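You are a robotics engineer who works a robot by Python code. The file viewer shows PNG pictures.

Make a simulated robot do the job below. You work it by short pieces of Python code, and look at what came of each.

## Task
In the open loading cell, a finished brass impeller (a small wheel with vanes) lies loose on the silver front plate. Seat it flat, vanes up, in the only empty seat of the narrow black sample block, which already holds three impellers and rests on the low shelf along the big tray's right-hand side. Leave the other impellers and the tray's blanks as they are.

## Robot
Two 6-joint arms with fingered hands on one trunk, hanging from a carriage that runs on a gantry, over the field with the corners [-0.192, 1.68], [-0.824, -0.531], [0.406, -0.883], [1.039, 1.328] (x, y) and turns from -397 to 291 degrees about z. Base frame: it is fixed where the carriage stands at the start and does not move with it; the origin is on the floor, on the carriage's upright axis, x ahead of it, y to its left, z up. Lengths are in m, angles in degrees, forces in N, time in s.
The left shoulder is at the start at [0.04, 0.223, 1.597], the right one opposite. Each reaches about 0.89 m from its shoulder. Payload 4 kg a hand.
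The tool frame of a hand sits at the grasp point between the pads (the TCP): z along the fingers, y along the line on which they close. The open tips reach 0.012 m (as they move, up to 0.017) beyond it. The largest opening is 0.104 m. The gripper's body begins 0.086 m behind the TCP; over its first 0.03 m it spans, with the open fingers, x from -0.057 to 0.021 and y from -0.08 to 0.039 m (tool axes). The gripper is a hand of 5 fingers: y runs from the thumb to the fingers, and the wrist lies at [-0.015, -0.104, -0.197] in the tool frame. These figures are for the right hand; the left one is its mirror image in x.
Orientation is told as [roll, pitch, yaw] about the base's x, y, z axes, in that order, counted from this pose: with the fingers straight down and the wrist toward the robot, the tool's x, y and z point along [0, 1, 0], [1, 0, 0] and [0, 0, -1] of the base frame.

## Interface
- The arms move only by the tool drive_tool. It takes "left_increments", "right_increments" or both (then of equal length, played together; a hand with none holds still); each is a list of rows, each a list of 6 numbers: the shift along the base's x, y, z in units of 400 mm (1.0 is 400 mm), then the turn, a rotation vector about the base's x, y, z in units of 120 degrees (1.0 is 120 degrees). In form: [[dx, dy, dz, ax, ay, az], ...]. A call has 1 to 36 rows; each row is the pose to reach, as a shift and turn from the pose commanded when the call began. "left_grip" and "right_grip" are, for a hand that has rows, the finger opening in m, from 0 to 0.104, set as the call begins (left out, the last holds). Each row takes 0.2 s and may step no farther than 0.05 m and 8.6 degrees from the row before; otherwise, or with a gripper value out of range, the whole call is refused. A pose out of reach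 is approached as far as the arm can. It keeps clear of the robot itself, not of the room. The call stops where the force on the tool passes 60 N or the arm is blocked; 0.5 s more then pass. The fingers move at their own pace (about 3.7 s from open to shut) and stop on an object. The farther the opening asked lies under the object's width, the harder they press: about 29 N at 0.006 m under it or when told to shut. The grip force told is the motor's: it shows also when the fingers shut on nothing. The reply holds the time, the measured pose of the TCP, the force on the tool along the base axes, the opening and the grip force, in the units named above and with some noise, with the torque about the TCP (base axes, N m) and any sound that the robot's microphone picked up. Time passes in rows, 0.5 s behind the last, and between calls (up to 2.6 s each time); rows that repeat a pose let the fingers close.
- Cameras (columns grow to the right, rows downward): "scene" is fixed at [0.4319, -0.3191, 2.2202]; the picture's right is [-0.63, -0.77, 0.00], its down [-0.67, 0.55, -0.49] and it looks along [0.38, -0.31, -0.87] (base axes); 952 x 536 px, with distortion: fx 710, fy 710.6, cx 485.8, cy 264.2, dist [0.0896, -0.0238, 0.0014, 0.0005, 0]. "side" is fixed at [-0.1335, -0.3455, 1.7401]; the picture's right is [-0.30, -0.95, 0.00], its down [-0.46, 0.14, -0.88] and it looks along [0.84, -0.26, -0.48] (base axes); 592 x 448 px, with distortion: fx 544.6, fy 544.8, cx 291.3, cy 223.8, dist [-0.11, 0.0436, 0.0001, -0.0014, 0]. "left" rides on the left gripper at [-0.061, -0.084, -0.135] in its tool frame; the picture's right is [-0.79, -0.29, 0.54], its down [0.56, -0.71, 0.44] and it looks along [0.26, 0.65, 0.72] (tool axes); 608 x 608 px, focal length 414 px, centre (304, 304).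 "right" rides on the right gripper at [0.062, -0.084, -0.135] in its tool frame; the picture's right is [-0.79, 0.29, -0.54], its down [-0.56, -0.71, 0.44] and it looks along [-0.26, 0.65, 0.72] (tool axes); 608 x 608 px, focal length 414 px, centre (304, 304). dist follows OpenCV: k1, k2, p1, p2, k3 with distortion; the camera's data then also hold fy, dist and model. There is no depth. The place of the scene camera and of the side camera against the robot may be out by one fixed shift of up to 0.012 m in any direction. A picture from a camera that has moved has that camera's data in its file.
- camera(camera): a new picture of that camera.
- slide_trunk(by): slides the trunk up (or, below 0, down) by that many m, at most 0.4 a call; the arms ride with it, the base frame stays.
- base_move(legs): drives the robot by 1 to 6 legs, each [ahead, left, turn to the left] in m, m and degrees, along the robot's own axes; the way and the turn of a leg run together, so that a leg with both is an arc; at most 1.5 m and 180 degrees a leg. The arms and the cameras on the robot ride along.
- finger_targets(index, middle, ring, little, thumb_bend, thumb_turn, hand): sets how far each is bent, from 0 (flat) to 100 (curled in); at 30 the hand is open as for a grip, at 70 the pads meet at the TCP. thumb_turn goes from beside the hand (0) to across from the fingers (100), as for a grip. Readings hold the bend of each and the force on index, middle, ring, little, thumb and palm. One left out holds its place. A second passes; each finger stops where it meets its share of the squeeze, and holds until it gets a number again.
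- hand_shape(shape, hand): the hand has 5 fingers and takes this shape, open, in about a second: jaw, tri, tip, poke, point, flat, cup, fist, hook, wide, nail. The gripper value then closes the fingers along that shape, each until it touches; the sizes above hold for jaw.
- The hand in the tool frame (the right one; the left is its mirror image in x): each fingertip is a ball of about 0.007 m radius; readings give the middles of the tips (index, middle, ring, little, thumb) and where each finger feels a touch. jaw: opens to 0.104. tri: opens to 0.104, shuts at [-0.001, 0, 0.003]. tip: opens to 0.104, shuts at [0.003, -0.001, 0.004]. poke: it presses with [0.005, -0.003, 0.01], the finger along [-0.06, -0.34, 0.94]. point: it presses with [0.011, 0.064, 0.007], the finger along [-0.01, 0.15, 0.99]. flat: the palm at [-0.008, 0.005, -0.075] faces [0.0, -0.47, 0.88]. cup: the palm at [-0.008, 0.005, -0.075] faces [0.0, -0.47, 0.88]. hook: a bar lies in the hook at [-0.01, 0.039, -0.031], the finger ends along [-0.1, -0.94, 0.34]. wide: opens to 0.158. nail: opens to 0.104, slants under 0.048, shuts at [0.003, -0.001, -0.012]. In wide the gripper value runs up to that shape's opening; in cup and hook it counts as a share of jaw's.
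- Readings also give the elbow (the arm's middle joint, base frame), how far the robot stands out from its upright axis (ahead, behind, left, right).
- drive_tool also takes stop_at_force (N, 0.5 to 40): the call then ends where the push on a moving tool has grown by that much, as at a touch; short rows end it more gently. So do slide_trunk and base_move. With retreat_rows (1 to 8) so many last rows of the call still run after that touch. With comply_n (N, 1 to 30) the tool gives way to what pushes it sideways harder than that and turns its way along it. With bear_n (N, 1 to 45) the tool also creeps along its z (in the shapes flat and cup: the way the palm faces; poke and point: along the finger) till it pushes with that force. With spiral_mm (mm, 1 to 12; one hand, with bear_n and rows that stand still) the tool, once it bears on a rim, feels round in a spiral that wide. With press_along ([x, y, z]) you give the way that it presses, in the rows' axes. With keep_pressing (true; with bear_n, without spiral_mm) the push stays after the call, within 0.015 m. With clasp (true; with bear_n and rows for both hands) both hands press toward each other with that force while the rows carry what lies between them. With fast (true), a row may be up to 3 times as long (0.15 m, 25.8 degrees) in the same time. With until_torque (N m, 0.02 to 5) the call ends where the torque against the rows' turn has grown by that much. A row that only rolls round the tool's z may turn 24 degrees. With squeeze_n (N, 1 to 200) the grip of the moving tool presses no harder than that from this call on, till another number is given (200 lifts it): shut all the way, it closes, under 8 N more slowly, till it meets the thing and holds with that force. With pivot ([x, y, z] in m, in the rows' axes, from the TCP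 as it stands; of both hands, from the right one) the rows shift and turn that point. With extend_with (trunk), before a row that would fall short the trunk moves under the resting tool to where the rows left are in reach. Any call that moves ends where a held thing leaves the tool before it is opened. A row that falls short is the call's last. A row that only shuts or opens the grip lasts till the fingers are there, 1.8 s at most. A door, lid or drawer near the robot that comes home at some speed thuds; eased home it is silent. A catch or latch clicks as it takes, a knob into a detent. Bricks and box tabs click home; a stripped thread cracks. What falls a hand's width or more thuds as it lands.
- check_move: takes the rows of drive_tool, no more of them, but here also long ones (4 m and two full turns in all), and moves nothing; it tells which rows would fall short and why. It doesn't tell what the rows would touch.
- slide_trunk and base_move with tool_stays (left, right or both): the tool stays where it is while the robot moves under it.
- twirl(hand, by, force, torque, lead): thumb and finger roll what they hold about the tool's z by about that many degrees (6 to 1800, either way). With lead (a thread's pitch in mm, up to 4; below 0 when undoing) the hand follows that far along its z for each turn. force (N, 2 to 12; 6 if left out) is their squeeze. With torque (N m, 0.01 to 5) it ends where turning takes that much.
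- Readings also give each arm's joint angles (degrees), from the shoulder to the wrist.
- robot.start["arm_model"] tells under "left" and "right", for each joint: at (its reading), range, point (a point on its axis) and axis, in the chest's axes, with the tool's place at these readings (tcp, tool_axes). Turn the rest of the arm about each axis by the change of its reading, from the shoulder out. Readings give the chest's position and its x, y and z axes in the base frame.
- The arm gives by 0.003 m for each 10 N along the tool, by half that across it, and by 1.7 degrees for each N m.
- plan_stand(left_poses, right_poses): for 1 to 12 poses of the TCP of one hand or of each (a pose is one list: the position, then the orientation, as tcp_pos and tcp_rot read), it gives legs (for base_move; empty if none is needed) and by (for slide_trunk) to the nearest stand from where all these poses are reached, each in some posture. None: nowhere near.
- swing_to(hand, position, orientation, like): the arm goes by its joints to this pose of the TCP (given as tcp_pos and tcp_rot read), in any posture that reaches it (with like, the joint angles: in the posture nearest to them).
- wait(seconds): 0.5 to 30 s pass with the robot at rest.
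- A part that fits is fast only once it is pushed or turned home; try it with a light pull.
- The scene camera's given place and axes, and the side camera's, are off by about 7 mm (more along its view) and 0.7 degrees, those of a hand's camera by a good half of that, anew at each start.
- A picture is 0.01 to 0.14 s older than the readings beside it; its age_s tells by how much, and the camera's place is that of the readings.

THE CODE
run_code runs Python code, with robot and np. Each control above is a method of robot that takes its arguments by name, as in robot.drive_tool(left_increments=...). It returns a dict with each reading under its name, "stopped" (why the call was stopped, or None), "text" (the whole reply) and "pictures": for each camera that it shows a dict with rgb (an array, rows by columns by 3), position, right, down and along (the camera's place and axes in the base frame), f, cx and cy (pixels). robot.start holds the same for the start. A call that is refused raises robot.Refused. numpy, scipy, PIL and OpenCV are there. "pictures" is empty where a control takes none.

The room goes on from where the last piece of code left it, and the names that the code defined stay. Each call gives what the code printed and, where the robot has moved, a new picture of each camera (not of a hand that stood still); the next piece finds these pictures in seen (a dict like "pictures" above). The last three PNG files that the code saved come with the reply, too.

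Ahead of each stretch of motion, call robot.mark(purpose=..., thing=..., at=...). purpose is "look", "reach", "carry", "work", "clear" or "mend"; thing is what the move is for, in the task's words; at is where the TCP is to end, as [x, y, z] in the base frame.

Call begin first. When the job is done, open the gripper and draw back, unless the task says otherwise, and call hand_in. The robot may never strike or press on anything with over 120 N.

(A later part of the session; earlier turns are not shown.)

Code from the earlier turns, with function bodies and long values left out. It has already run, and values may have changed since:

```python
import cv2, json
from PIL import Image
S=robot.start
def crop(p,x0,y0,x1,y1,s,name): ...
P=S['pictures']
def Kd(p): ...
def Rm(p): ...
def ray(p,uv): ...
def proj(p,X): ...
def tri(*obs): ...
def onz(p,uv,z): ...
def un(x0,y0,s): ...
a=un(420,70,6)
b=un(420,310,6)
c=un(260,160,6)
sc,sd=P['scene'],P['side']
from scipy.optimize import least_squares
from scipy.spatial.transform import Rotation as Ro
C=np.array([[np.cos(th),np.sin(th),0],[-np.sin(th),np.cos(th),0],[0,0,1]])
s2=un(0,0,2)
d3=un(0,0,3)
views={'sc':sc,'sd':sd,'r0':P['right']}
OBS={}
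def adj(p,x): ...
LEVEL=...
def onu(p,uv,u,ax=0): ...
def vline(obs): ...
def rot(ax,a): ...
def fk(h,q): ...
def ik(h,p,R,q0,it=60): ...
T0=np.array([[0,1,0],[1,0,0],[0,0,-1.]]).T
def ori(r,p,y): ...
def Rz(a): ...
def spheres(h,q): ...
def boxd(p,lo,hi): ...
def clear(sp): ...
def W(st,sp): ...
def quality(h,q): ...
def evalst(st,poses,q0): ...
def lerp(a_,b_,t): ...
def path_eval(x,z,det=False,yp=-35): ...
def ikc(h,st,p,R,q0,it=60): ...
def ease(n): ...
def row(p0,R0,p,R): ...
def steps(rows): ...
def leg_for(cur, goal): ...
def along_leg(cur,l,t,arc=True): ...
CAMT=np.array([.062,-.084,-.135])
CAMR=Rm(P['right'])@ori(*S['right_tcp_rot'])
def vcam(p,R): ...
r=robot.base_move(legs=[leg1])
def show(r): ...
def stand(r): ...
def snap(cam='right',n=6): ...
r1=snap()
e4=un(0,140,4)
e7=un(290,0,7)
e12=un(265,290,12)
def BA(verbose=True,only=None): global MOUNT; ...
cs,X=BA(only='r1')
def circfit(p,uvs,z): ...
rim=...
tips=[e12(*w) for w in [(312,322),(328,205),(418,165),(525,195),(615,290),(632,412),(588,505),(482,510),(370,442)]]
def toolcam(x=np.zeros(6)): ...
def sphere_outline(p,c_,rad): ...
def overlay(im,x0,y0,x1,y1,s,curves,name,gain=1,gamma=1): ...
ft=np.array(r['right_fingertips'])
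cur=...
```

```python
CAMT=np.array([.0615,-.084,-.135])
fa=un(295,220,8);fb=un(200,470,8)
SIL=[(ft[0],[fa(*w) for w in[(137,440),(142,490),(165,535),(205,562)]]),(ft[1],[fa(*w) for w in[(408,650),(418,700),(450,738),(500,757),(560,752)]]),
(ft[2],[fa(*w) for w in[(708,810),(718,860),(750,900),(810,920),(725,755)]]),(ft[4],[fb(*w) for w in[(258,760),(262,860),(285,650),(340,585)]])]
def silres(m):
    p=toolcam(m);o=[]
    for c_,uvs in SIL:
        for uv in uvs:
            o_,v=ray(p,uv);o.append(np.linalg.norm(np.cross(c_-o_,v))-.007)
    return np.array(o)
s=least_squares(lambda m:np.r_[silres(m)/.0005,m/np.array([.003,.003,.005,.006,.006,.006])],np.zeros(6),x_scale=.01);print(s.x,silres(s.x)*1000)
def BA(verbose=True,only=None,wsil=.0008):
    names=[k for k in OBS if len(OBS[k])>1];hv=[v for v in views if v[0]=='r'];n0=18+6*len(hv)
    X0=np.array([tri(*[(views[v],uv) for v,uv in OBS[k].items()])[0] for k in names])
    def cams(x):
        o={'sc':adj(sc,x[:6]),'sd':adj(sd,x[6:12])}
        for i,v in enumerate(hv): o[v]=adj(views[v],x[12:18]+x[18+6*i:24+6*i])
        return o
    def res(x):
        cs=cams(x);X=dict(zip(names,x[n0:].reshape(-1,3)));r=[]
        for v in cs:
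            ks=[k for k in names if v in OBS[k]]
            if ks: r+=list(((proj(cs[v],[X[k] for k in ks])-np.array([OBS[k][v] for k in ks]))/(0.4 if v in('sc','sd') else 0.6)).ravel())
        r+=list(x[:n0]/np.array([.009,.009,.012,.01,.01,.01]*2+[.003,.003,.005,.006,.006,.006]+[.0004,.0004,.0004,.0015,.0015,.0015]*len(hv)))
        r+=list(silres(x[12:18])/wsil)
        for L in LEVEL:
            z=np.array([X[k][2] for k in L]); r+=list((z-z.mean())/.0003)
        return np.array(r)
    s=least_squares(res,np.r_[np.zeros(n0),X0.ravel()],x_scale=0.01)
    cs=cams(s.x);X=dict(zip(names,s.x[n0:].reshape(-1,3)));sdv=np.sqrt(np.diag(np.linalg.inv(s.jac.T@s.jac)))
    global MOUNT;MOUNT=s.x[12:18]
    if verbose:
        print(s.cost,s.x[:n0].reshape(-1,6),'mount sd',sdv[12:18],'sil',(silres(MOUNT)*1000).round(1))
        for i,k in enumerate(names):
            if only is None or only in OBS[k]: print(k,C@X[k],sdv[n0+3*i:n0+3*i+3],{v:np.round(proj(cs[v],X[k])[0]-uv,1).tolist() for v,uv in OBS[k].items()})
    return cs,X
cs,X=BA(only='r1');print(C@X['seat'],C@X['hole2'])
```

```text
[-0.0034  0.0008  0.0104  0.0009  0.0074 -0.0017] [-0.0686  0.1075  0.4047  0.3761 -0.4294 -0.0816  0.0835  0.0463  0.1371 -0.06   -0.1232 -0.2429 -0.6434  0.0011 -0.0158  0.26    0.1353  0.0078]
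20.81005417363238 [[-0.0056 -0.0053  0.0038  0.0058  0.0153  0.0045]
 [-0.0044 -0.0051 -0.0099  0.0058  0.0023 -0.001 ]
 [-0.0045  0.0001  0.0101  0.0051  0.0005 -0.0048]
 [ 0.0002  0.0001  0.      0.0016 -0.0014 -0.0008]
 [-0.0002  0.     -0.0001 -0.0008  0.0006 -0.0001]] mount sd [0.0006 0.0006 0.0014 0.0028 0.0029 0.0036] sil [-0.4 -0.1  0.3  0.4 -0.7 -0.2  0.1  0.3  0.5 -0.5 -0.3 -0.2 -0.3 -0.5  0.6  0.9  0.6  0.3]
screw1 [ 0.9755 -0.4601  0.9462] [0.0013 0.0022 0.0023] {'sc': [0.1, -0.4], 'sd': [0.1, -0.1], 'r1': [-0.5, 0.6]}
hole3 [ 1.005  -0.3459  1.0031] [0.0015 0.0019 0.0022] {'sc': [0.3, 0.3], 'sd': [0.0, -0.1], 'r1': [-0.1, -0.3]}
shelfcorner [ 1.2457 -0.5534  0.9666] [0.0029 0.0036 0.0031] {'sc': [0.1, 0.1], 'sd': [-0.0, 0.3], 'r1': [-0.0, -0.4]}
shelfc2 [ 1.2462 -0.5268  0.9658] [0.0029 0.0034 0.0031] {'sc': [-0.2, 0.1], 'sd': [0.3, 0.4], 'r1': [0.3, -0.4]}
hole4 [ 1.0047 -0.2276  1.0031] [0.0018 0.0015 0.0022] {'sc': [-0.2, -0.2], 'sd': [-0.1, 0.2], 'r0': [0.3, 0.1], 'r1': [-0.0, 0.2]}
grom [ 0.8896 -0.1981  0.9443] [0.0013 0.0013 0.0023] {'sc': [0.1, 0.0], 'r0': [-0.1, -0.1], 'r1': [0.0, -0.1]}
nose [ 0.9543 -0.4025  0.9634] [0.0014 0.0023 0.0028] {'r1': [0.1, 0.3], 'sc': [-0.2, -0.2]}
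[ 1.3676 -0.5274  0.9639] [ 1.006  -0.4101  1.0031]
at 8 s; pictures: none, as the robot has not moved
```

```python
def pose(r): return np.array(r['right_tcp_pos'],float),ori(*r['right_tcp_rot'])
def campose(p):
    R=Rm(p).T@CAMR;u_,_,vt=np.linalg.svd(R);R=u_@vt;return np.array(p['position'])-R@CAMT,R
def mkrows(p0,R0,poses): return [row(p0,R0,C.T@np.array(p),C.T@R) for p,R in poses]
def sim(r,poses):
    st=stand(r);q=np.array(r['right_joint angles']);o=[]
    for p,R in poses:
        q,e=ikc('right',st,p,R,q);o.append([e,min(clear(W(st,spheres('right',q))).values()),*quality('right',q)])
    o=np.array(o);print('ikerr',o[:,0].max().round(4),'clear,sv,margin',o[:,1:].min(0),q.round(0));return q
HOV=np.array([.952,-.402,1.03])
p0,R0=pose(r);pc=C@p0;y0=r['right_tcp_rot'][2]+15.97
poses=[(np.r_[lerp(pc,HOV,t)[:2],lerp(pc,HOV,t**1.6)[2]],ori(0,0,lerp(y0,-85,t))) for t in ease(13)]
sim(r,poses);rows=mkrows(p0,R0,poses);print(steps(rows))
ck=robot.check_move(right_increments=rows)['text'];print(ck)
if 'short' not in ck:
    robot.mark(purpose='reach',thing='loose brass impeller',at=[float(v) for v in C.T@HOV])
    rs=robot.hand_shape(shape='tri',hand='right');print(rs['right_fingertips'])
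    r=robot.drive_tool(right_increments=rows,right_grip=.05);show(r)
    CMD=(HOV.copy(),ori(0,0,-85))
```

```text
ikerr 0.0002 clear,sv,margin [ 0.0809  0.0681 22.8164] [ -1.  40.   0.  63.  12. -88. 126.]
(np.float64(0.02174659715739409), np.float64(6.4338233955393855))
every row is in reach
right fingertips at the last pose, as now bent (base frame): [[0.805, -0.707, 1.027], [0.784, -0.704, 1.026], [0.764, -0.7, 1.03], [0.741, -0.692, 1.048], [0.817, -0.59, 1.028]]
[[0.0113, 0.058, 0.0026], [-0.0096, 0.0593, 0.004], [-0.0262, -0.0078, -0.0508], [-0.0418, -0.0094, -0.0556], [-0.0004, -0.0589, 0.0017]]
clock: 12.0
right_tcp_pos: [0.8054, -0.6484, 1.0294]
right_tcp_rot: [0.1, 0.1, -100.8]
right_contact_force: [0.2, 0.2, -0.2]
right_wrist_torque: [-0.02, 0.0, 0.01]
right_width: 0.0494
right_grasp_force: 0.0
right_shape: tri
right_bend: [51.0, 51.0, 95.0, 96.0, 51.0, 100.0]
right_finger forces: [0.1, 0.0, 0.0, 0.0, 0.0, 0.0]
right_fingertips: [[0.0078, 0.032, 0.0036], [-0.0106, 0.0312, 0.0036], [-0.0261, -0.0072, -0.055], [-0.042, -0.0093, -0.0618], [0.0002, -0.0332, 0.0031]]
right_joint angles: [-1.3, 39.8, 0.0, 62.5, 11.7, -88.1, 125.7]
right_elbow: [0.5139, -0.5611, 1.3288]
right joints allow a turn about the tool's z of: [40.0, -100.0]
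trunk travel left (down, up): [-0.77, 0.03]
robot x, y, heading: [0.1943, -0.2501, 36.5]
stands out: [0.382, 0.143, 0.477, 0.738]
chest position: [0.1948, -0.2456, 1.5978]
chest axes: [[0.8022, 0.5971, -0.0001], [-0.5971, 0.8022, 0.0001], [0.0001, 0.0, 1.0]]
stopped None cell [ 0.9527 -0.4018  1.0294] -84.83
at 12 s; pictures: scene, right, side
```

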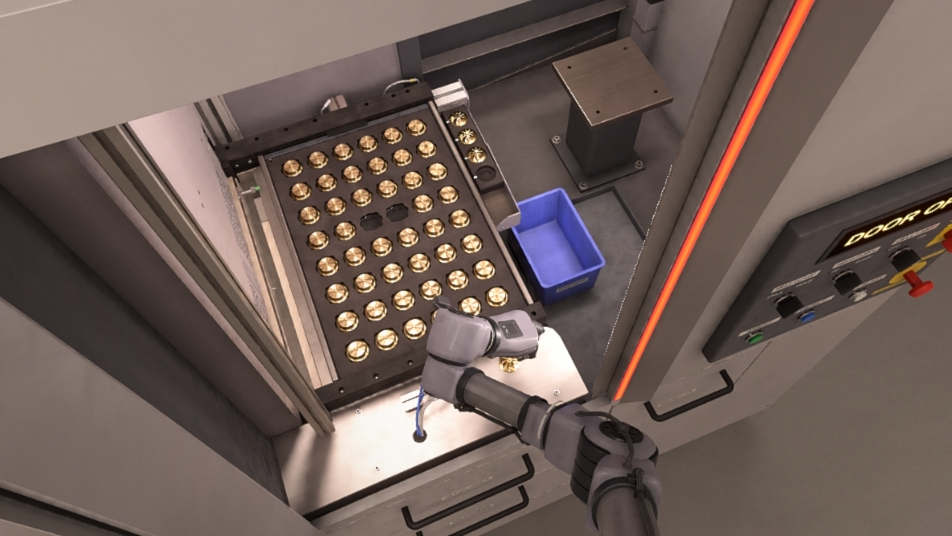

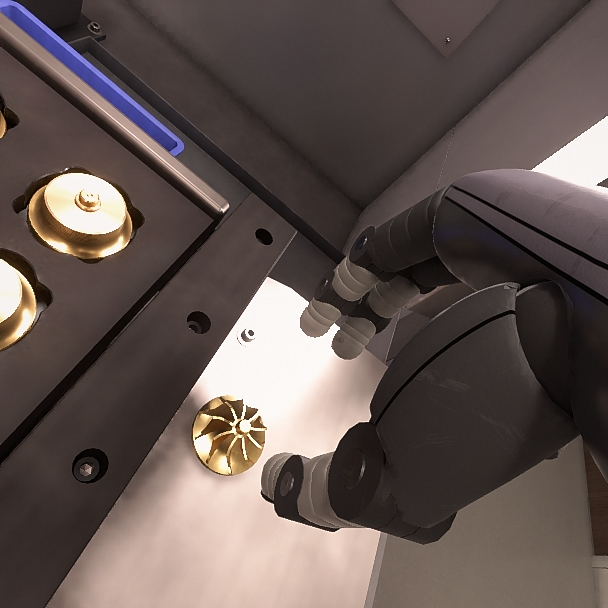

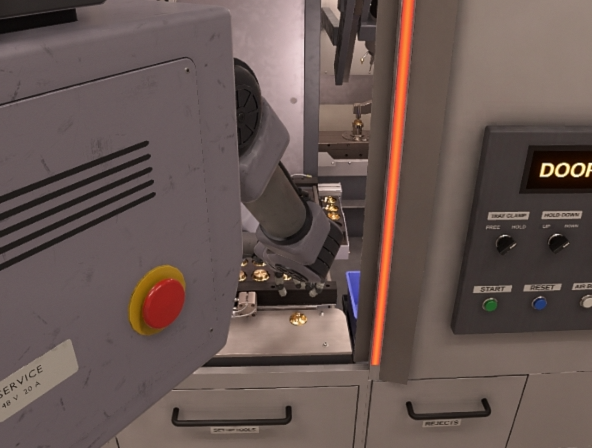

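```python
r2=snap();views['r2']=r2;print(C@campose(r2)[0],Ro.from_matrix(C@campose(r2)[1]@T0.T).as_euler('xyz',degrees=True))
ft2=np.array(r['right_fingertips']);p_=adj(r2,MOUNT)
mk=[(proj(p_,X[k]),(255,0,0)) for k in('nose','screw1','hole1','hole2','hole3')]
overlay(r2['rgb'],180,385,280,485,10,mk,'a.png',gamma=1.5)
overlay(r2['rgb'],50,210,310,500,4,mk,'b.png')
overlay(r2['rgb'],240,280,400,540,5,[(sphere_outline(toolcam(MOUNT),f_,.007),(0,255,0)) for f_ in ft2[[0,1,4]]],'c.png',gamma=.8)
```

```text
pos sd [0. 0. 0.] ['stopped', 'text', 'taken', 'pictures']
[ 0.9542 -0.4019  1.0287] [  0.1993   0.1009 -84.7193]
at 12 s; pictures: a.png, b.png, c.png
```

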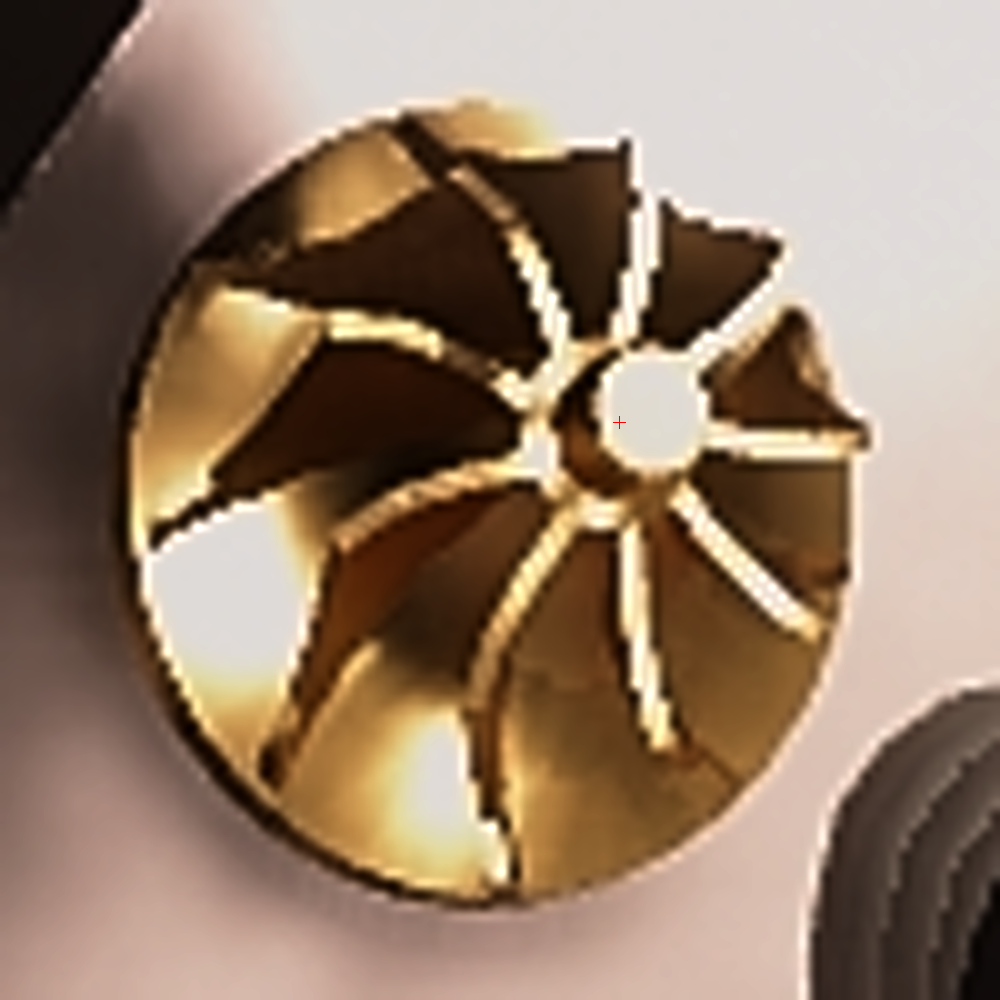

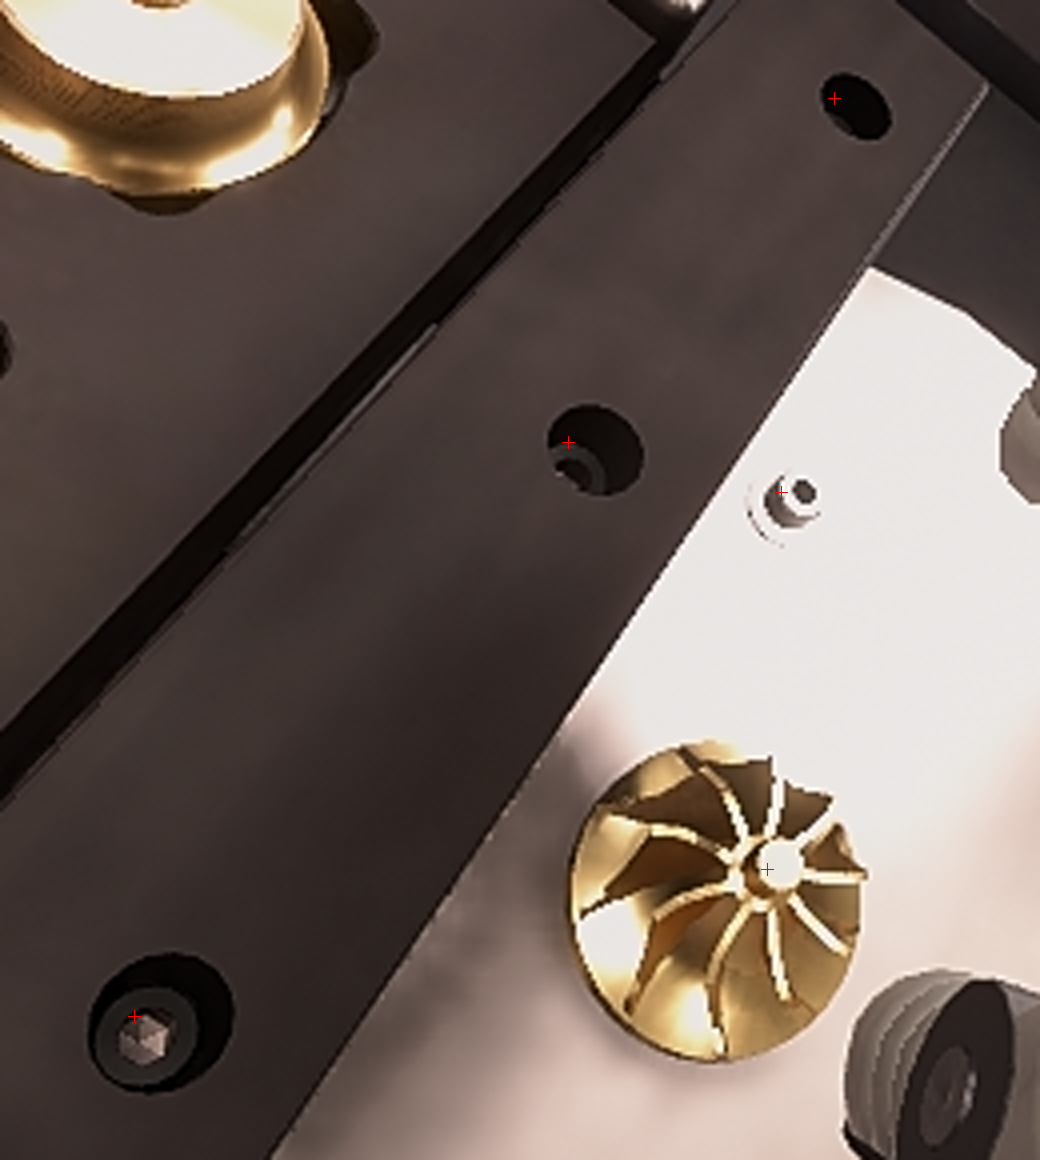

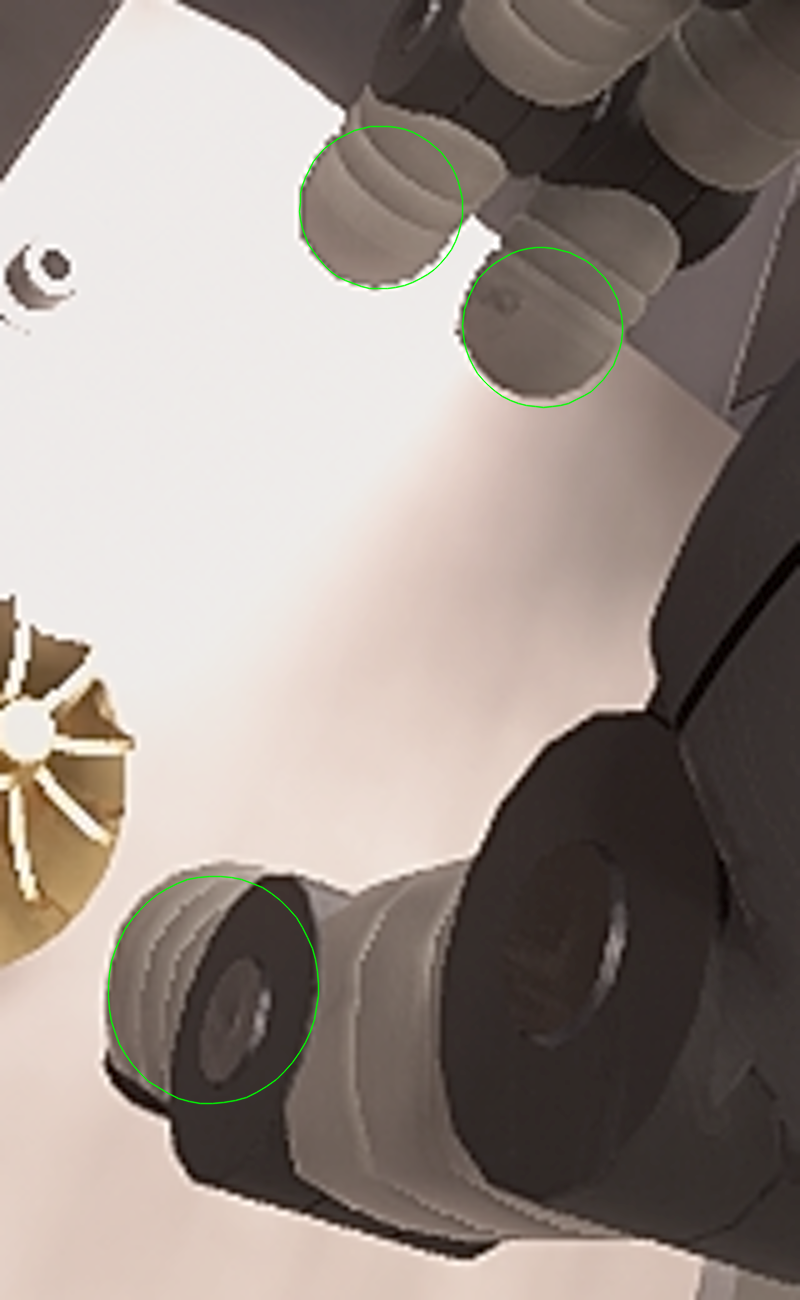

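```python
CAMT=np.array([.0616,-.0836,-.1348])
g10=un(180,385,10);g4=un(50,210,4);g5=un(240,280,5)
for k,uv in {'nose':g10(652,410),'screw1':g4(804,492),'hole1':g4(856,106),'hole2':g4(595,450),'hole3':g4(161,1023)}.items(): OBS[k]['r2']=uv
OBS['barc']={'sc':b(757,38),'sd':c(459,774),'r2':g4(988,86)}
SIL+=[(ft2[0],[g5(*w) for w in[(303,180),(303,235),(335,275),(380,287),(425,272)]]),(ft2[1],[g5(*w) for w in[(470,285),(460,330),(485,380),(540,400),(595,380)]]),(ft2[4],[g5(*w) for w in[(108,1000),(118,930),(165,880)]])]
cs,X=BA(only='r2')
rim2=[g10(*w) for w in[(130,470),(143,570),(185,690),(265,800),(380,880),(480,900),(620,880),(740,795),(820,660),(850,520),(470,100),(380,122),(280,185),(165,340)]]
tips2=[g10(*w) for w in[(325,325),(450,168),(637,140),(788,247),(870,437),(818,630),(662,748),(470,712),(337,543)]]
nose=C@X['nose']
for nm,uv in(('rim',rim2),('tips',tips2)):
    zs=np.arange(.935,.975,.0002);d=[np.linalg.norm(circfit(cs['r2'],uv,z)[0][:2]-nose[:2]) for z in zs];z=zs[np.argmin(d)];print(nm,z,circfit(cs['r2'],uv,z))
Q=np.array([C@onz(cs['r2'],uv,z) for uv in tips2])-nose;print(np.sort(np.degrees(np.arctan2(Q[:,1],Q[:,0]))).round(0))
for z in(.938,.941,.944): print('washer',z,circfit(cs['r2'],[g4(750,488),g4(749,508),g4(760,532),g4(783,546)],z),circfit(cs['r1'],[e12(830,270),e12(850,325),e12(900,345),e12(965,275),e12(860,215)],z))
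```

```text
25.764997660344214 [[-0.0072 -0.0045  0.0062  0.0063  0.014   0.006 ]
 [-0.0043 -0.0052 -0.0082  0.0057  0.0028 -0.0004]
 [-0.0046  0.0005  0.0093  0.0052 -0.0008 -0.0036]
 [ 0.0002  0.0001  0.      0.001  -0.0014 -0.0008]
 [-0.      0.0001 -0.0002 -0.0004 -0.0004  0.    ]
 [-0.0002  0.      0.0001  0.0004  0.0008 -0.0001]] mount sd [0.0005 0.0005 0.0011 0.0024 0.0024 0.0034] sil [-0.4 -0.1  0.4  0.5 -0.8 -0.3  0.2  0.4  0.7 -0.6 -0.4 -0.2 -0.2 -0.7  0.6  1.   0.5  0.1 -0.   0.1  0.2  0.1 -0.1  0.1  0.1 -0.1 -0.4 -0.2 -0.
  0.2  0.2]
screw1 [ 0.973  -0.4594  0.9491] [0.0007 0.001  0.0013] {'sc': [0.2, -0.3], 'sd': [0.2, -0.1], 'r1': [-0.0, 0.8], 'r2': [-0.5, 0.2]}
hole1 [ 1.0037 -0.4733  1.0051] [0.0007 0.0011 0.0011] {'sc': [0.1, 0.4], 'sd': [-0.2, -0.0], 'r2': [-0.0, -0.3]}
hole2 [ 1.0034 -0.4093  1.0051] [0.0007 0.0009 0.0012] {'sc': [0.1, 0.3], 'sd': [-0.2, 0.0], 'r2': [-0.0, -0.2]}
hole3 [ 1.003  -0.3453  1.0051] [0.0006 0.0008 0.0011] {'sc': [0.1, 0.2], 'sd': [-0.1, -0.1], 'r1': [-0.3, -0.5], 'r2': [0.2, -0.1]}
nose [ 0.9531 -0.4028  0.9643] [0.0007 0.0008 0.0013] {'r1': [0.0, 0.4], 'sc': [-0.1, -0.5], 'r2': [0.0, 0.1]}
barc [ 0.9909 -0.4934  1.0046] [0.0008 0.0012 0.0012] {'sc': [0.2, -0.5], 'sd': [-0.0, -0.1], 'r2': [0.0, 0.4]}
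rim 0.9469999999999987 (array([ 0.953 , -0.4027,  0.0202]), np.float64(0.0004))
tips 0.9585999999999975 (array([ 0.9533, -0.4029,  0.0153]), np.float64(0.0004))
[-147. -106.  -67.  -27.   13.   52.   93.  132.  173.]
washer 0.938 (array([ 0.9719, -0.4631,  0.0067]), np.float64(0.0001)) (array([ 0.9768, -0.4659,  0.0076]), np.float64(0.001))
washer 0.941 (array([ 0.9724, -0.4611,  0.0066]), np.float64(0.0001)) (array([ 0.975 , -0.4632,  0.0075]), np.float64(0.001))
washer 0.944 (array([ 0.9729, -0.4591,  0.0065]), np.float64(0.0001)) (array([ 0.9732, -0.4605,  0.0074]), np.float64(0.001))
at 12 s; pictures: none, as the robot has not moved
```

```python
def tcp_of(pc_):
    tc=toolcam(MOUNT);R=Rm(pc_).T@np.linalg.inv(Rm(tc).T);u_,_,vt=np.linalg.svd(R);R=u_@vt
    return np.array(pc_['position'])-R@tc['position'],R
p0,R0=tcp_of(cs['r2']);pc=C@p0;print(pc)
GR=np.array([.9545,-.4023,.9598])
rows=[row(p0,R0,C.T@lerp(pc,GR,t),R0) for t in ease(8)]
sim(r,[(lerp(pc,GR,t),ori(0,0,-85)) for t in ease(8)])
ck=robot.check_move(right_increments=rows)['text'];print(ck)
if 'short' not in ck:
    robot.mark(purpose='reach',thing='loose brass impeller',at=[float(v) for v in C.T@GR])
    r=robot.drive_tool(right_increments=rows,right_grip=.044);show(r)
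    r3=snap(n=3);views['r3']=r3;p_=adj(r3,MOUNT)
    overlay(r3['rgb'],230,290,410,510,5,[(proj(p_,X['nose']),(255,0,0))]+[(sphere_outline(toolcam(MOUNT),f_,.007),(0,255,0)) for f_ in np.array(r['right_fingertips'])[[0,1,4]]],'a.png')
```

```text
[ 0.9542 -0.4013  1.0287]
ikerr 0.0001 clear,sv,margin [ 0.0498  0.0389 27.5733] [ 13.  32.   0.  32.   1. -70. 123.]
every row is in reach
right fingertips at the last pose, as now bent (base frame): [[0.807, -0.682, 0.957], [0.789, -0.679, 0.957], [0.781, -0.637, 1.016], [0.766, -0.631, 1.023], [0.812, -0.617, 0.958]]
clock: 14.0
right_tcp_pos: [0.8053, -0.6487, 0.9615]
right_tcp_rot: [0.2, -0.1, -100.5]
right_contact_force: [1.1, 0.6, -0.1]
right_wrist_torque: [-0.03, 0.01, 0.01]
right_width: 0.043
right_grasp_force: 0.1
right_shape: tri
right_bend: [53.0, 53.0, 95.0, 96.0, 54.0, 100.0]
right_finger forces: [0.0, 0.9, 0.0, 0.1, 0.0, 0.0]
right_fingertips: [[0.0075, 0.0288, 0.0041], [-0.0092, 0.0295, 0.0038], [-0.0261, -0.0072, -0.055], [-0.042, -0.0093, -0.0618], [0.0004, -0.0294, 0.0028]]
right_touch: [-, [-0.0147, 0.042, 0.0008], -, -, -]
right_joint angles: [11.2, 32.6, 0.0, 35.7, 1.7, -71.8, 122.8]
right_elbow: [0.5421, -0.4977, 1.319]
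right joints allow a turn about the tool's z of: [10.0, -90.0]
trunk travel left (down, up): [-0.77, 0.03]
robot x, y, heading: [0.1943, -0.2501, 36.5]
stands out: [0.382, 0.143, 0.477, 0.738]
chest position: [0.1949, -0.2456, 1.5978]
chest axes: [[0.8021, 0.5971, 0.0], [-0.5971, 0.8021, 0.0], [0.0, 0.0, 1.0]]
stopped None cell [ 0.9527 -0.4021  0.9615] -84.53
pos sd [0. 0. 0.] ['stopped', 'text', 'taken', 'pictures']
at 14 s; pictures: scene, right, side, a.png
```

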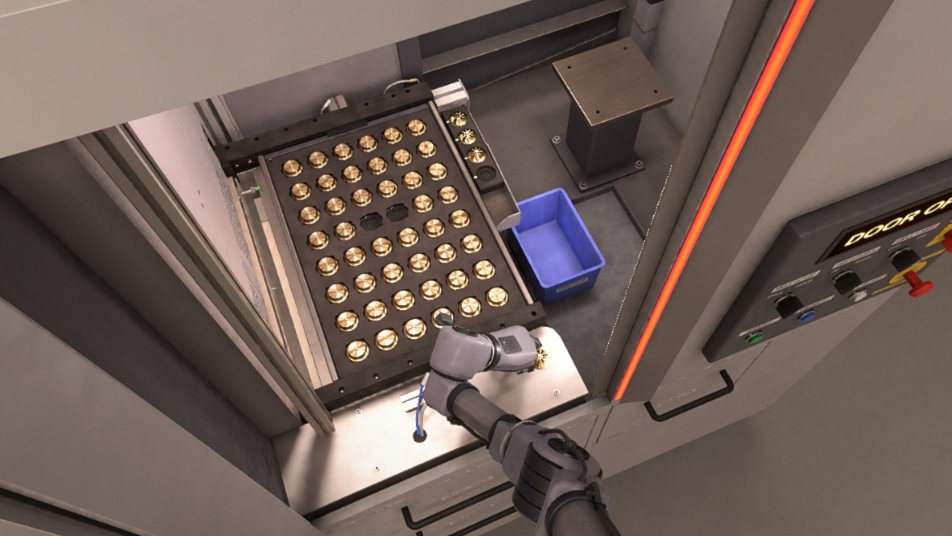

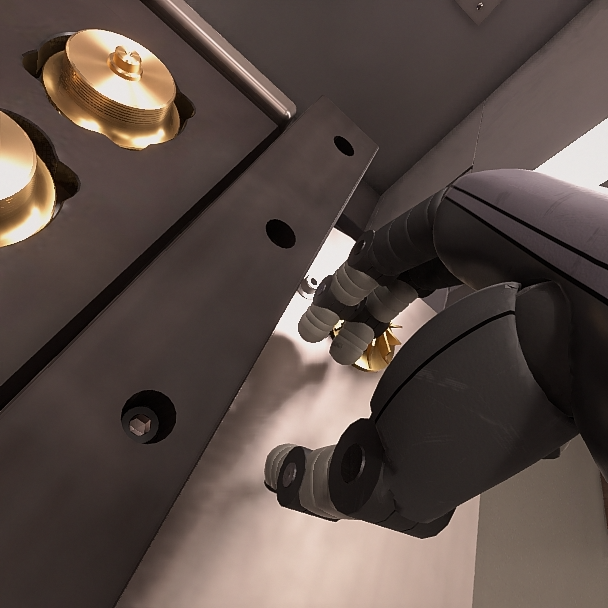

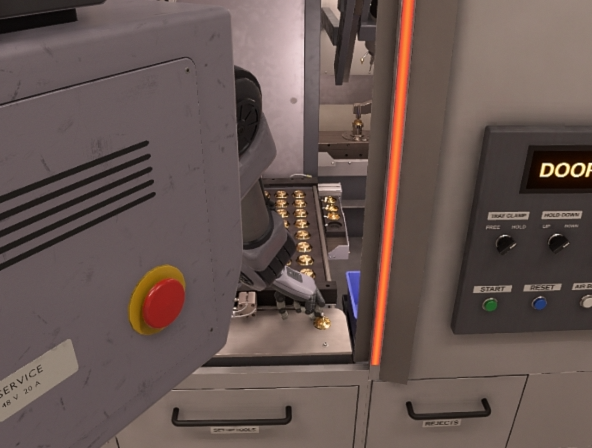

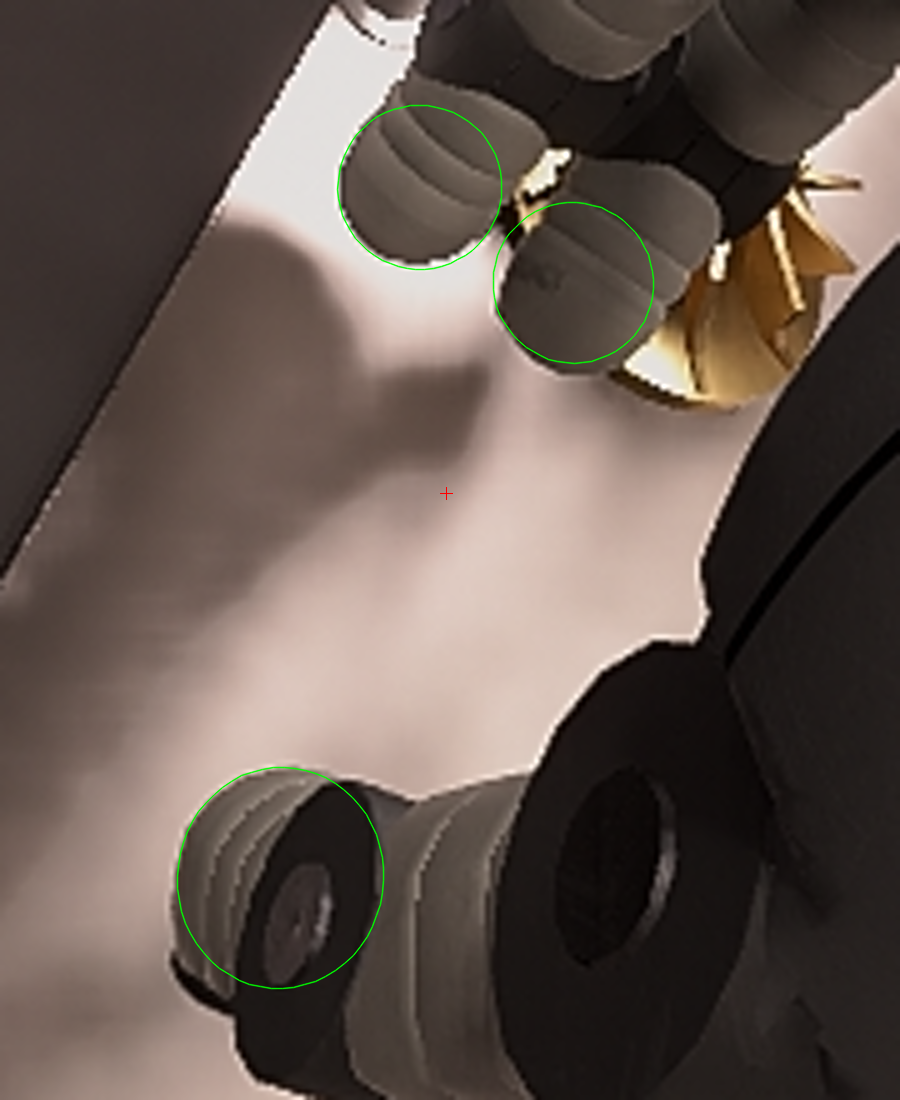

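```python
s3=snap('scene',3);d3_=snap('side',3)
crop(s3,500,320,600,410,10,'a.png');crop(d3_,280,290,360,360,12,'b.png')
overlay(r3['rgb'],290,265,420,385,9,[(proj(p_,X['screw1']),(255,0,0))],'c.png')
h5=un(230,290,5)
rim3=[h5(*w) for w in[(620,368),(660,390),(720,400),(770,388),(815,335),(823,290)]]
print(circfit(p_,rim3,.947))
Q=np.array([C@onz(p_,uv,.947) for uv in rim3])[:,:2];print(least_squares(lambda x:np.linalg.norm(Q-x,axis=1)-.0202,[.93,-.46]).x)
Q=np.array([C@onz(p_,h5(*w),.9586) for w in[(862,184),(855,270),(797,310)]])[:,:2];print(Q,least_squares(lambda x:np.linalg.norm(Q-x,axis=1)-.0153,[.935,-.46]).x)
print([proj(p_,X[k]) for k in('hole1','hole2','hole3')])
```

```text
pos sd [0. 0. 0.] ['stopped', 'text', 'taken', 'pictures']
pos sd [0. 0. 0.] ['stopped', 'text', 'taken', 'pictures']
(array([ 0.9361, -0.4596,  0.0216]), np.float64(0.0001))
[ 0.9347 -0.4586]
[[ 0.9217 -0.4673]
 [ 0.9197 -0.4569]
 [ 0.9247 -0.4475]] [ 0.9347 -0.4591]
[array([[339.7132, 143.3745]]), array([[275.0714, 230.986 ]]), array([[140.6125, 413.8108]])]
at 14 s; pictures: a.png, b.png, c.png
```

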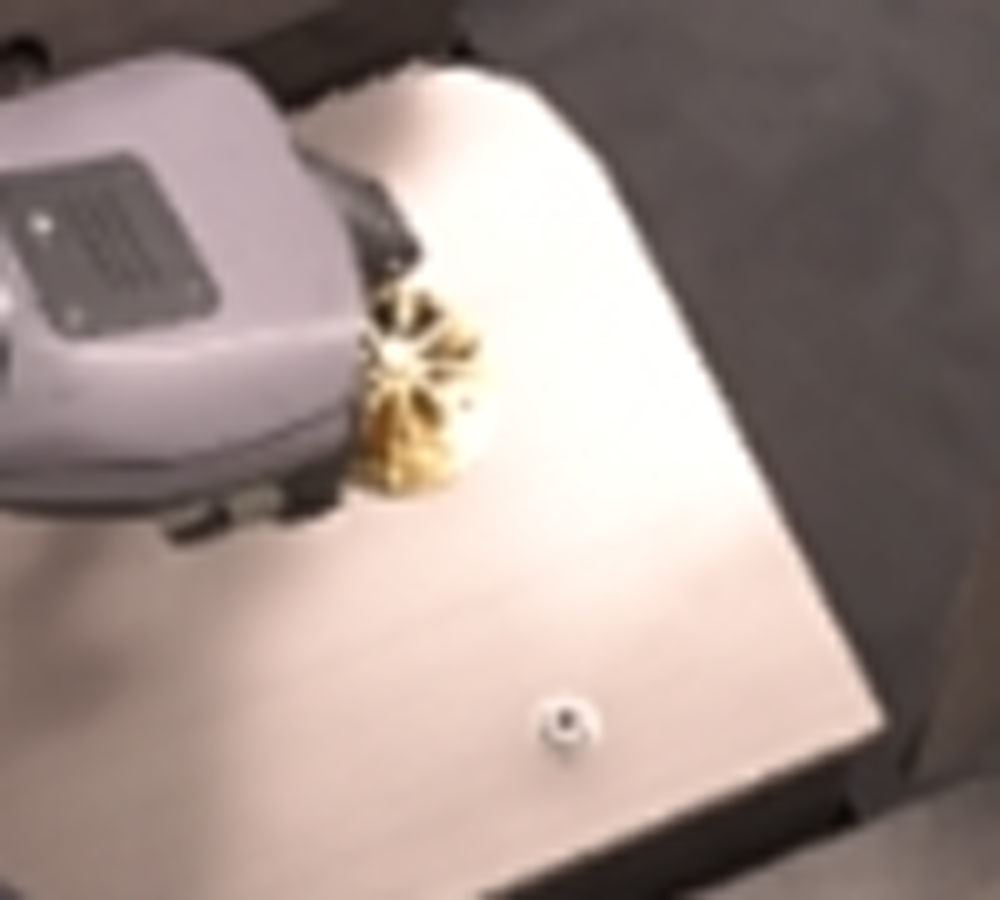

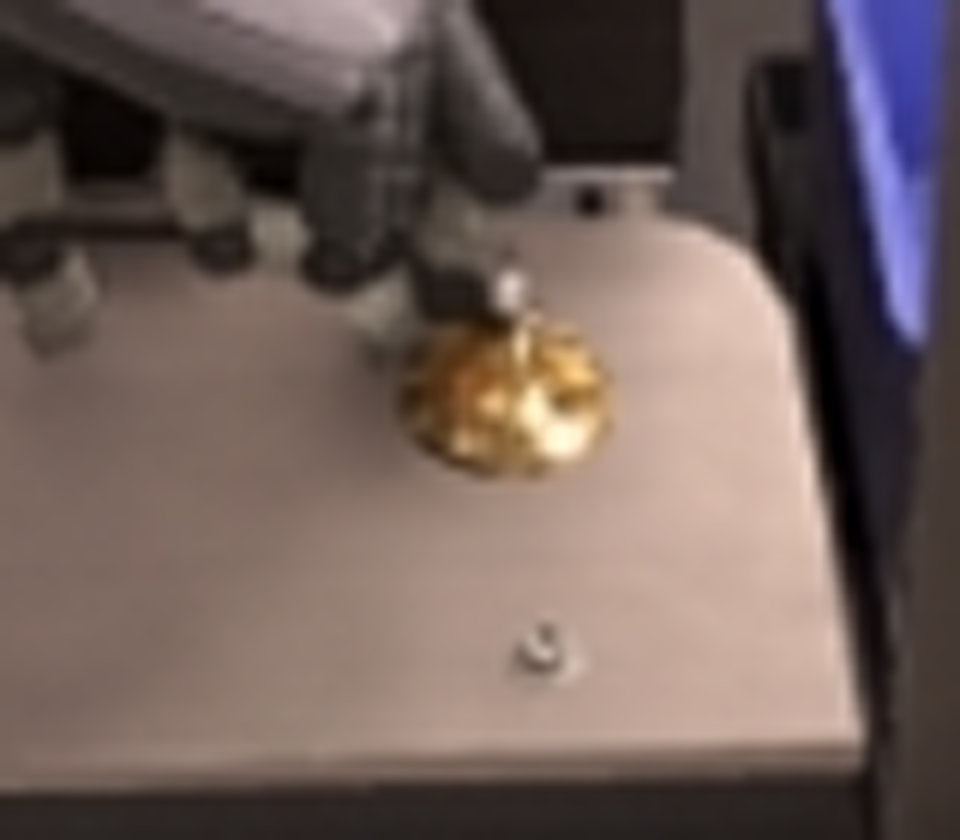

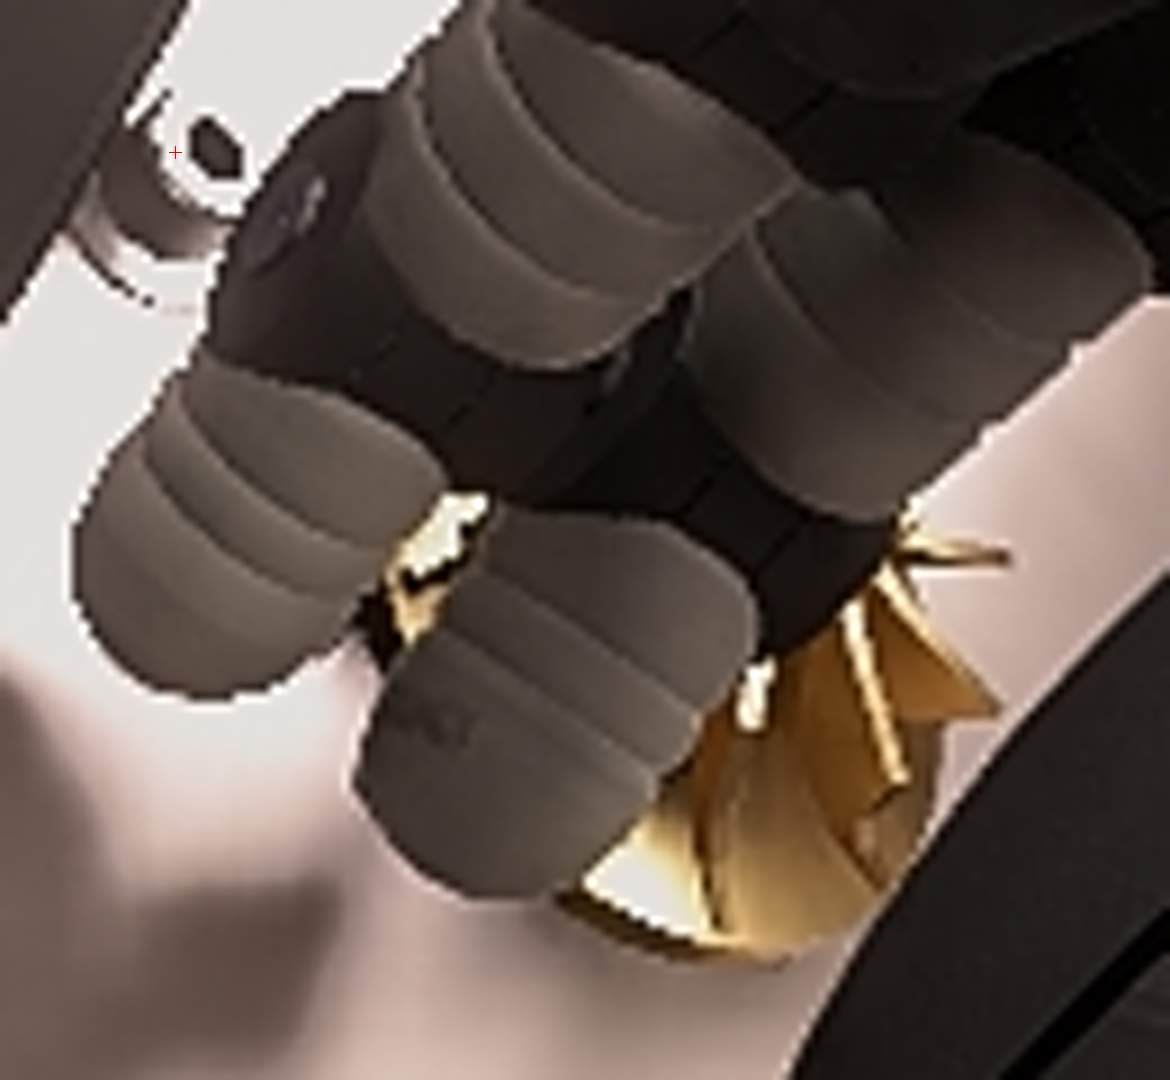

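```python
h9=un(290,265,9)
def darkc(p,uv,rad,th=None):
    g=cv2.cvtColor(p['rgb'],cv2.COLOR_RGB2GRAY).astype(float);x0,y0=int(uv[0]-rad),int(uv[1]-rad);w=cv2.resize(g[y0:y0+2*rad,x0:x0+2*rad],None,fx=4,fy=4,interpolation=cv2.INTER_LINEAR)
    bg=np.median(np.r_[w[0],w[-1],w[:,0],w[:,-1]]);m=(w<bg*.62).astype(np.uint8);cn=max(cv2.findContours(m,cv2.RETR_EXTERNAL,cv2.CHAIN_APPROX_NONE)[0],key=cv2.contourArea)
    e=cv2.fitEllipse(cv2.convexHull(cn));return un(x0,y0,4)(*e[0])
for k,uv,rad in(('hole1',(344,146),15),('hole2',(281,234),21),('hole3',(148,417),34)):
    OBS[k]['r3']=darkc(r3,uv,rad);print(k,OBS[k]['r3'])
OBS['screw1']['r3']=h9(217,149)
cs,X=BA(only='r3')
nose=C@X['nose'];print('nose',nose)
for nm,uv in(('rim',rim2),('tips',tips2)):
    zs=np.arange(.935,.975,.0002);d=[np.linalg.norm(circfit(cs['r2'],uv,z)[0][:2]-nose[:2]) for z in zs];z=zs[np.argmin(d)];print(nm,z,circfit(cs['r2'],uv,z))
ZT=z
Q=np.array([C@onz(cs['r3'],h5(*w),ZT) for w in[(862,184),(855,270),(797,310)]])[:,:2];print('new',least_squares(lambda x:np.linalg.norm(Q-x,axis=1)-.0152,[.935,-.46]).x,C@onz(cs['sc'],un(500,320,10)(397,357),nose[2]))
tc=toolcam(MOUNT)
def onx(uv,x):
    o,v=ray(tc,uv);p=o+v*(x-o[0])/v[0];return p,(p-o)@tc['along']
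for nm,uv,x,px in(('thumb d',h5(297,922),.008,58),('thumb m',h5(610,867),.0095,88),('index d',h9(285,220),.016,36),('index p',(361,245),.018,46)):
    p,dep=onx(uv,x);print(nm,p,px/2*dep/414.3)
seat=C@X['seat'];print('seat',seat,[C@X[k] for k in('dot4','dot3','shelfcorner')])
for nm,uv in(('nose3',e7(336,346)),('nose2',e7(292,190)),('nose1',e7(249,53))):
    print(nm,onu(cs['r1'],uv,seat[1],1),C@tri((cs['r1'],uv),(cs['sc'],{'nose3':a(341,490),'nose2':a(284,378),'nose1':a(231,268)}[nm]))[0])
for k,(u,v) in {'railR0':(s2(1060,606),d3(986,842)),'railR1':(s2(861,204),d3(944,559))}.items(): print(k,C@tri((cs['sc'],u),(cs['sd'],v))[0])
print('rail end',C@tri((cs['r2'],(223,205)),(cs['r3'],(290,108)),(cs['sc'],s2(1060,606)))[0],'lip end',C@tri((cs['r1'],e7(406,402)),(cs['sc'],a(403,443)))[0])
```

```text
hole1 (343.47035217285156, 145.50448513031006)
hole2 (280.1941146850586, 233.3437042236328)
hole3 (148.16565322875977, 416.5202941894531)
31.167296864513393 [[-0.0083 -0.0041  0.0081  0.0066  0.013   0.0073]
 [-0.0039 -0.0053 -0.0068  0.006   0.0032  0.0005]
 [-0.0051  0.0003  0.0093  0.0066 -0.0029 -0.0009]
 [ 0.0002  0.      0.      0.0008 -0.0011 -0.0009]
 [ 0.      0.0002 -0.0002 -0.0003 -0.0006  0.0001]
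 [ 0.0003  0.0002  0.0001  0.0005 -0.0006  0.0002]
 [-0.0004 -0.0002 -0.0001  0.0001  0.0012 -0.    ]] mount sd [0.0004 0.0005 0.0011 0.0023 0.0021 0.0032] sil [-0.4 -0.   0.4  0.6 -0.8 -0.3  0.2  0.4  0.7 -0.7 -0.5 -0.3 -0.2 -0.7  0.5  1.   0.4  0.  -0.   0.2  0.2  0.1 -0.1  0.1  0.1 -0.1 -0.4 -0.2 -0.
  0.2  0.2]
screw1 [ 0.9721 -0.4595  0.9501] [0.0007 0.0008 0.0011] {'sc': [0.3, -0.4], 'sd': [0.2, -0.3], 'r1': [0.2, 0.8], 'r2': [0.0, -0.3], 'r3': [-0.5, 0.7]}
hole1 [ 1.0029 -0.4733  1.0052] [0.0007 0.001  0.001 ] {'sc': [0.1, 0.5], 'sd': [-0.2, 0.1], 'r2': [-0.1, -0.0], 'r3': [0.1, -0.3]}
hole2 [ 1.0026 -0.4093  1.0052] [0.0006 0.0009 0.001 ] {'sc': [0.1, 0.3], 'sd': [-0.2, 0.1], 'r2': [0.0, 0.0], 'r3': [-0.0, -0.2]}
hole3 [ 1.0022 -0.3453  1.0052] [0.0005 0.0007 0.001 ] {'sc': [0.0, 0.2], 'sd': [-0.1, -0.0], 'r1': [-0.3, -0.4], 'r2': [0.1, 0.1], 'r3': [0.0, -0.1]}
nose [ 0.9523 -0.4028  0.965 ]
rim 0.9477999999999986 (array([ 0.9522, -0.4027,  0.0202]), np.float64(0.0004))
tips 0.9591999999999974 (array([ 0.9525, -0.4029,  0.0152]), np.float64(0.0003))
new [ 0.9358 -0.4581] [ 0.9367 -0.4575  0.965 ]
thumb d [ 0.008  -0.0389 -0.0167] 0.008296651738062082
thumb m [ 0.0095 -0.0413 -0.0479] 0.009997785064446239
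index d [ 0.016   0.0361 -0.0098] 0.007369002178807904
index p [ 0.018   0.0408 -0.036 ] 0.008505365807102382
seat [ 1.3618 -0.5255  0.9672] [array([ 1.3625, -0.5007,  0.9671]), array([ 1.4169, -0.5009,  0.9671]), array([ 1.241 , -0.5516,  0.9695])]
nose3 [ 1.4151 -0.5255  0.9797] [ 1.4152 -0.5258  0.9795]
nose2 [ 1.4728 -0.5255  0.979 ] [ 1.4714 -0.5256  0.9793]
nose1 [ 1.5295 -0.5255  0.9772] [ 1.5298 -0.527   0.9767]
railR0 [ 1.0273 -0.4778  1.002 ]
railR1 [ 1.5718 -0.4788  0.9948]
rail end [ 1.0286 -0.478   0.9988] lip end [ 1.4337 -0.5581  0.9692]
at 14 s; pictures: none, as the robot has not moved
```

```python
def bez(Ps,t):
    Ps=[np.array(p,float) for p in Ps]
    while len(Ps)>1: Ps=[lerp(a_,b_,t) for a_,b_ in zip(Ps[:-1],Ps[1:])]
    return Ps[0]
p0,R0=tcp_of(cs['r3']);pc=C@p0;print(pc)
H2=np.array([.937,-.457,.992])
ctrl=[pc,pc+[.002,.008,.035],pc+[-.002,-.005,.045],H2+[0,0,.015],H2]
poses=[(bez(ctrl,t),ori(0,0,lerp(-84.6,-65,np.clip((t-.2)/.8,0,1)))) for t in ease(10)]
for p,_ in poses: print(p)
sim(r,poses+[(H2-[0,0,.031],ori(0,0,-65))]);rows=mkrows(p0,R0,poses);print(steps(rows))
q_,_=ikc('right',stand(r),H2+[0,0,.05],ori(0,0,-65),r['right_joint angles']);print(clear(W(stand(r),spheres('right',q_))))
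ck=robot.check_move(right_increments=rows)['text'];print(ck)
if 'short' not in ck:
    robot.mark(purpose='mend',thing='loose brass impeller, at its new place on the plate',at=[float(v) for v in C.T@H2])
    r=robot.drive_tool(right_increments=rows);show(r)
    r4_=snap(n=3);p_=adj(r4_,MOUNT);uv=proj(p_,C.T@np.array([.936,-.458,.965]));print(uv)
    x0,y0=int(uv[0,0])-70,int(uv[0,1])-50;print(x0,y0)
    overlay(r4_['rgb'],x0,y0,x0+120,y0+120,9,[(uv,(255,0,0))],'a.png',gamma=1.5)
```

```text
[ 0.9541 -0.4025  0.9617]
[ 0.9543 -0.4017  0.9655]
[ 0.9545 -0.4006  0.9747]
[ 0.954  -0.4018  0.9855]
[ 0.952  -0.408   0.9948]
[ 0.9485 -0.4194  1.0006]
[ 0.9441 -0.4336  1.0024]
[ 0.9402 -0.4464  1.0009]
[ 0.9379 -0.4542  0.9973]
[ 0.9371 -0.4568  0.9936]
[ 0.937 -0.457  0.992]
ikerr 0.0001 clear,sv,margin [ 0.0468  0.0461 34.6783] [ -9.  37.   0.  54.   5. -63. 115.]
(np.float64(0.015015642240834078), np.float64(3.626000000000012))
{'door': np.float64(0.29625220237682504), 'post': np.float64(0.030825212091126743), 'panel': np.float64(0.14272473220620724), 'left': np.float64(0.259632849780556), 'cab': np.float64(0.1320483931818636)}
every row is in reach
right fingertips at the last pose, as now bent (base frame): [[0.786, -0.724, 0.987], [0.768, -0.727, 0.987], [0.748, -0.694, 1.046], [0.731, -0.693, 1.053], [0.769, -0.667, 0.988]]
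clock: 16.2
right_tcp_pos: [0.7751, -0.6979, 0.9903]
right_tcp_rot: [-0.2, 0.1, -81.4]
right_contact_force: [-0.5, 0.7, -0.5]
right_wrist_torque: [0.01, 0.01, 0.02]
right_width: 0.043
right_grasp_force: 0.1
right_shape: tri
right_bend: [53.0, 53.0, 95.0, 96.0, 53.0, 100.0]
right_finger forces: [0.0, 0.0, 0.1, 0.1, 0.0, 0.0]
right_fingertips: [[0.0075, 0.0288, 0.0041], [-0.0092, 0.0295, 0.0038], [-0.0261, -0.0072, -0.055], [-0.042, -0.0093, -0.0618], [0.0004, -0.0294, 0.0028]]
right_joint angles: [-14.9, 41.3, 0.0, 64.3, 10.0, -68.7, 116.8]
right_elbow: [0.4653, -0.603, 1.34]
right joints allow a turn about the tool's z of: [50.0, -70.0]
trunk travel left (down, up): [-0.77, 0.03]
robot x, y, heading: [0.1943, -0.2501, 36.5]
stands out: [0.316, 0.143, 0.477, 0.764]
chest position: [0.1949, -0.2456, 1.5978]
chest axes: [[0.8022, 0.5971, 0.0], [-0.5971, 0.8022, 0.0001], [0.0001, 0.0, 1.0]]
stopped None cell [ 0.9372 -0.4577  0.9903] -65.43
pos sd [0. 0. 0.] ['stopped', 'text', 'taken', 'pictures']
[[284.2904 404.6814]]
214 354
at 16 s; pictures: scene, right, side, a.png
```

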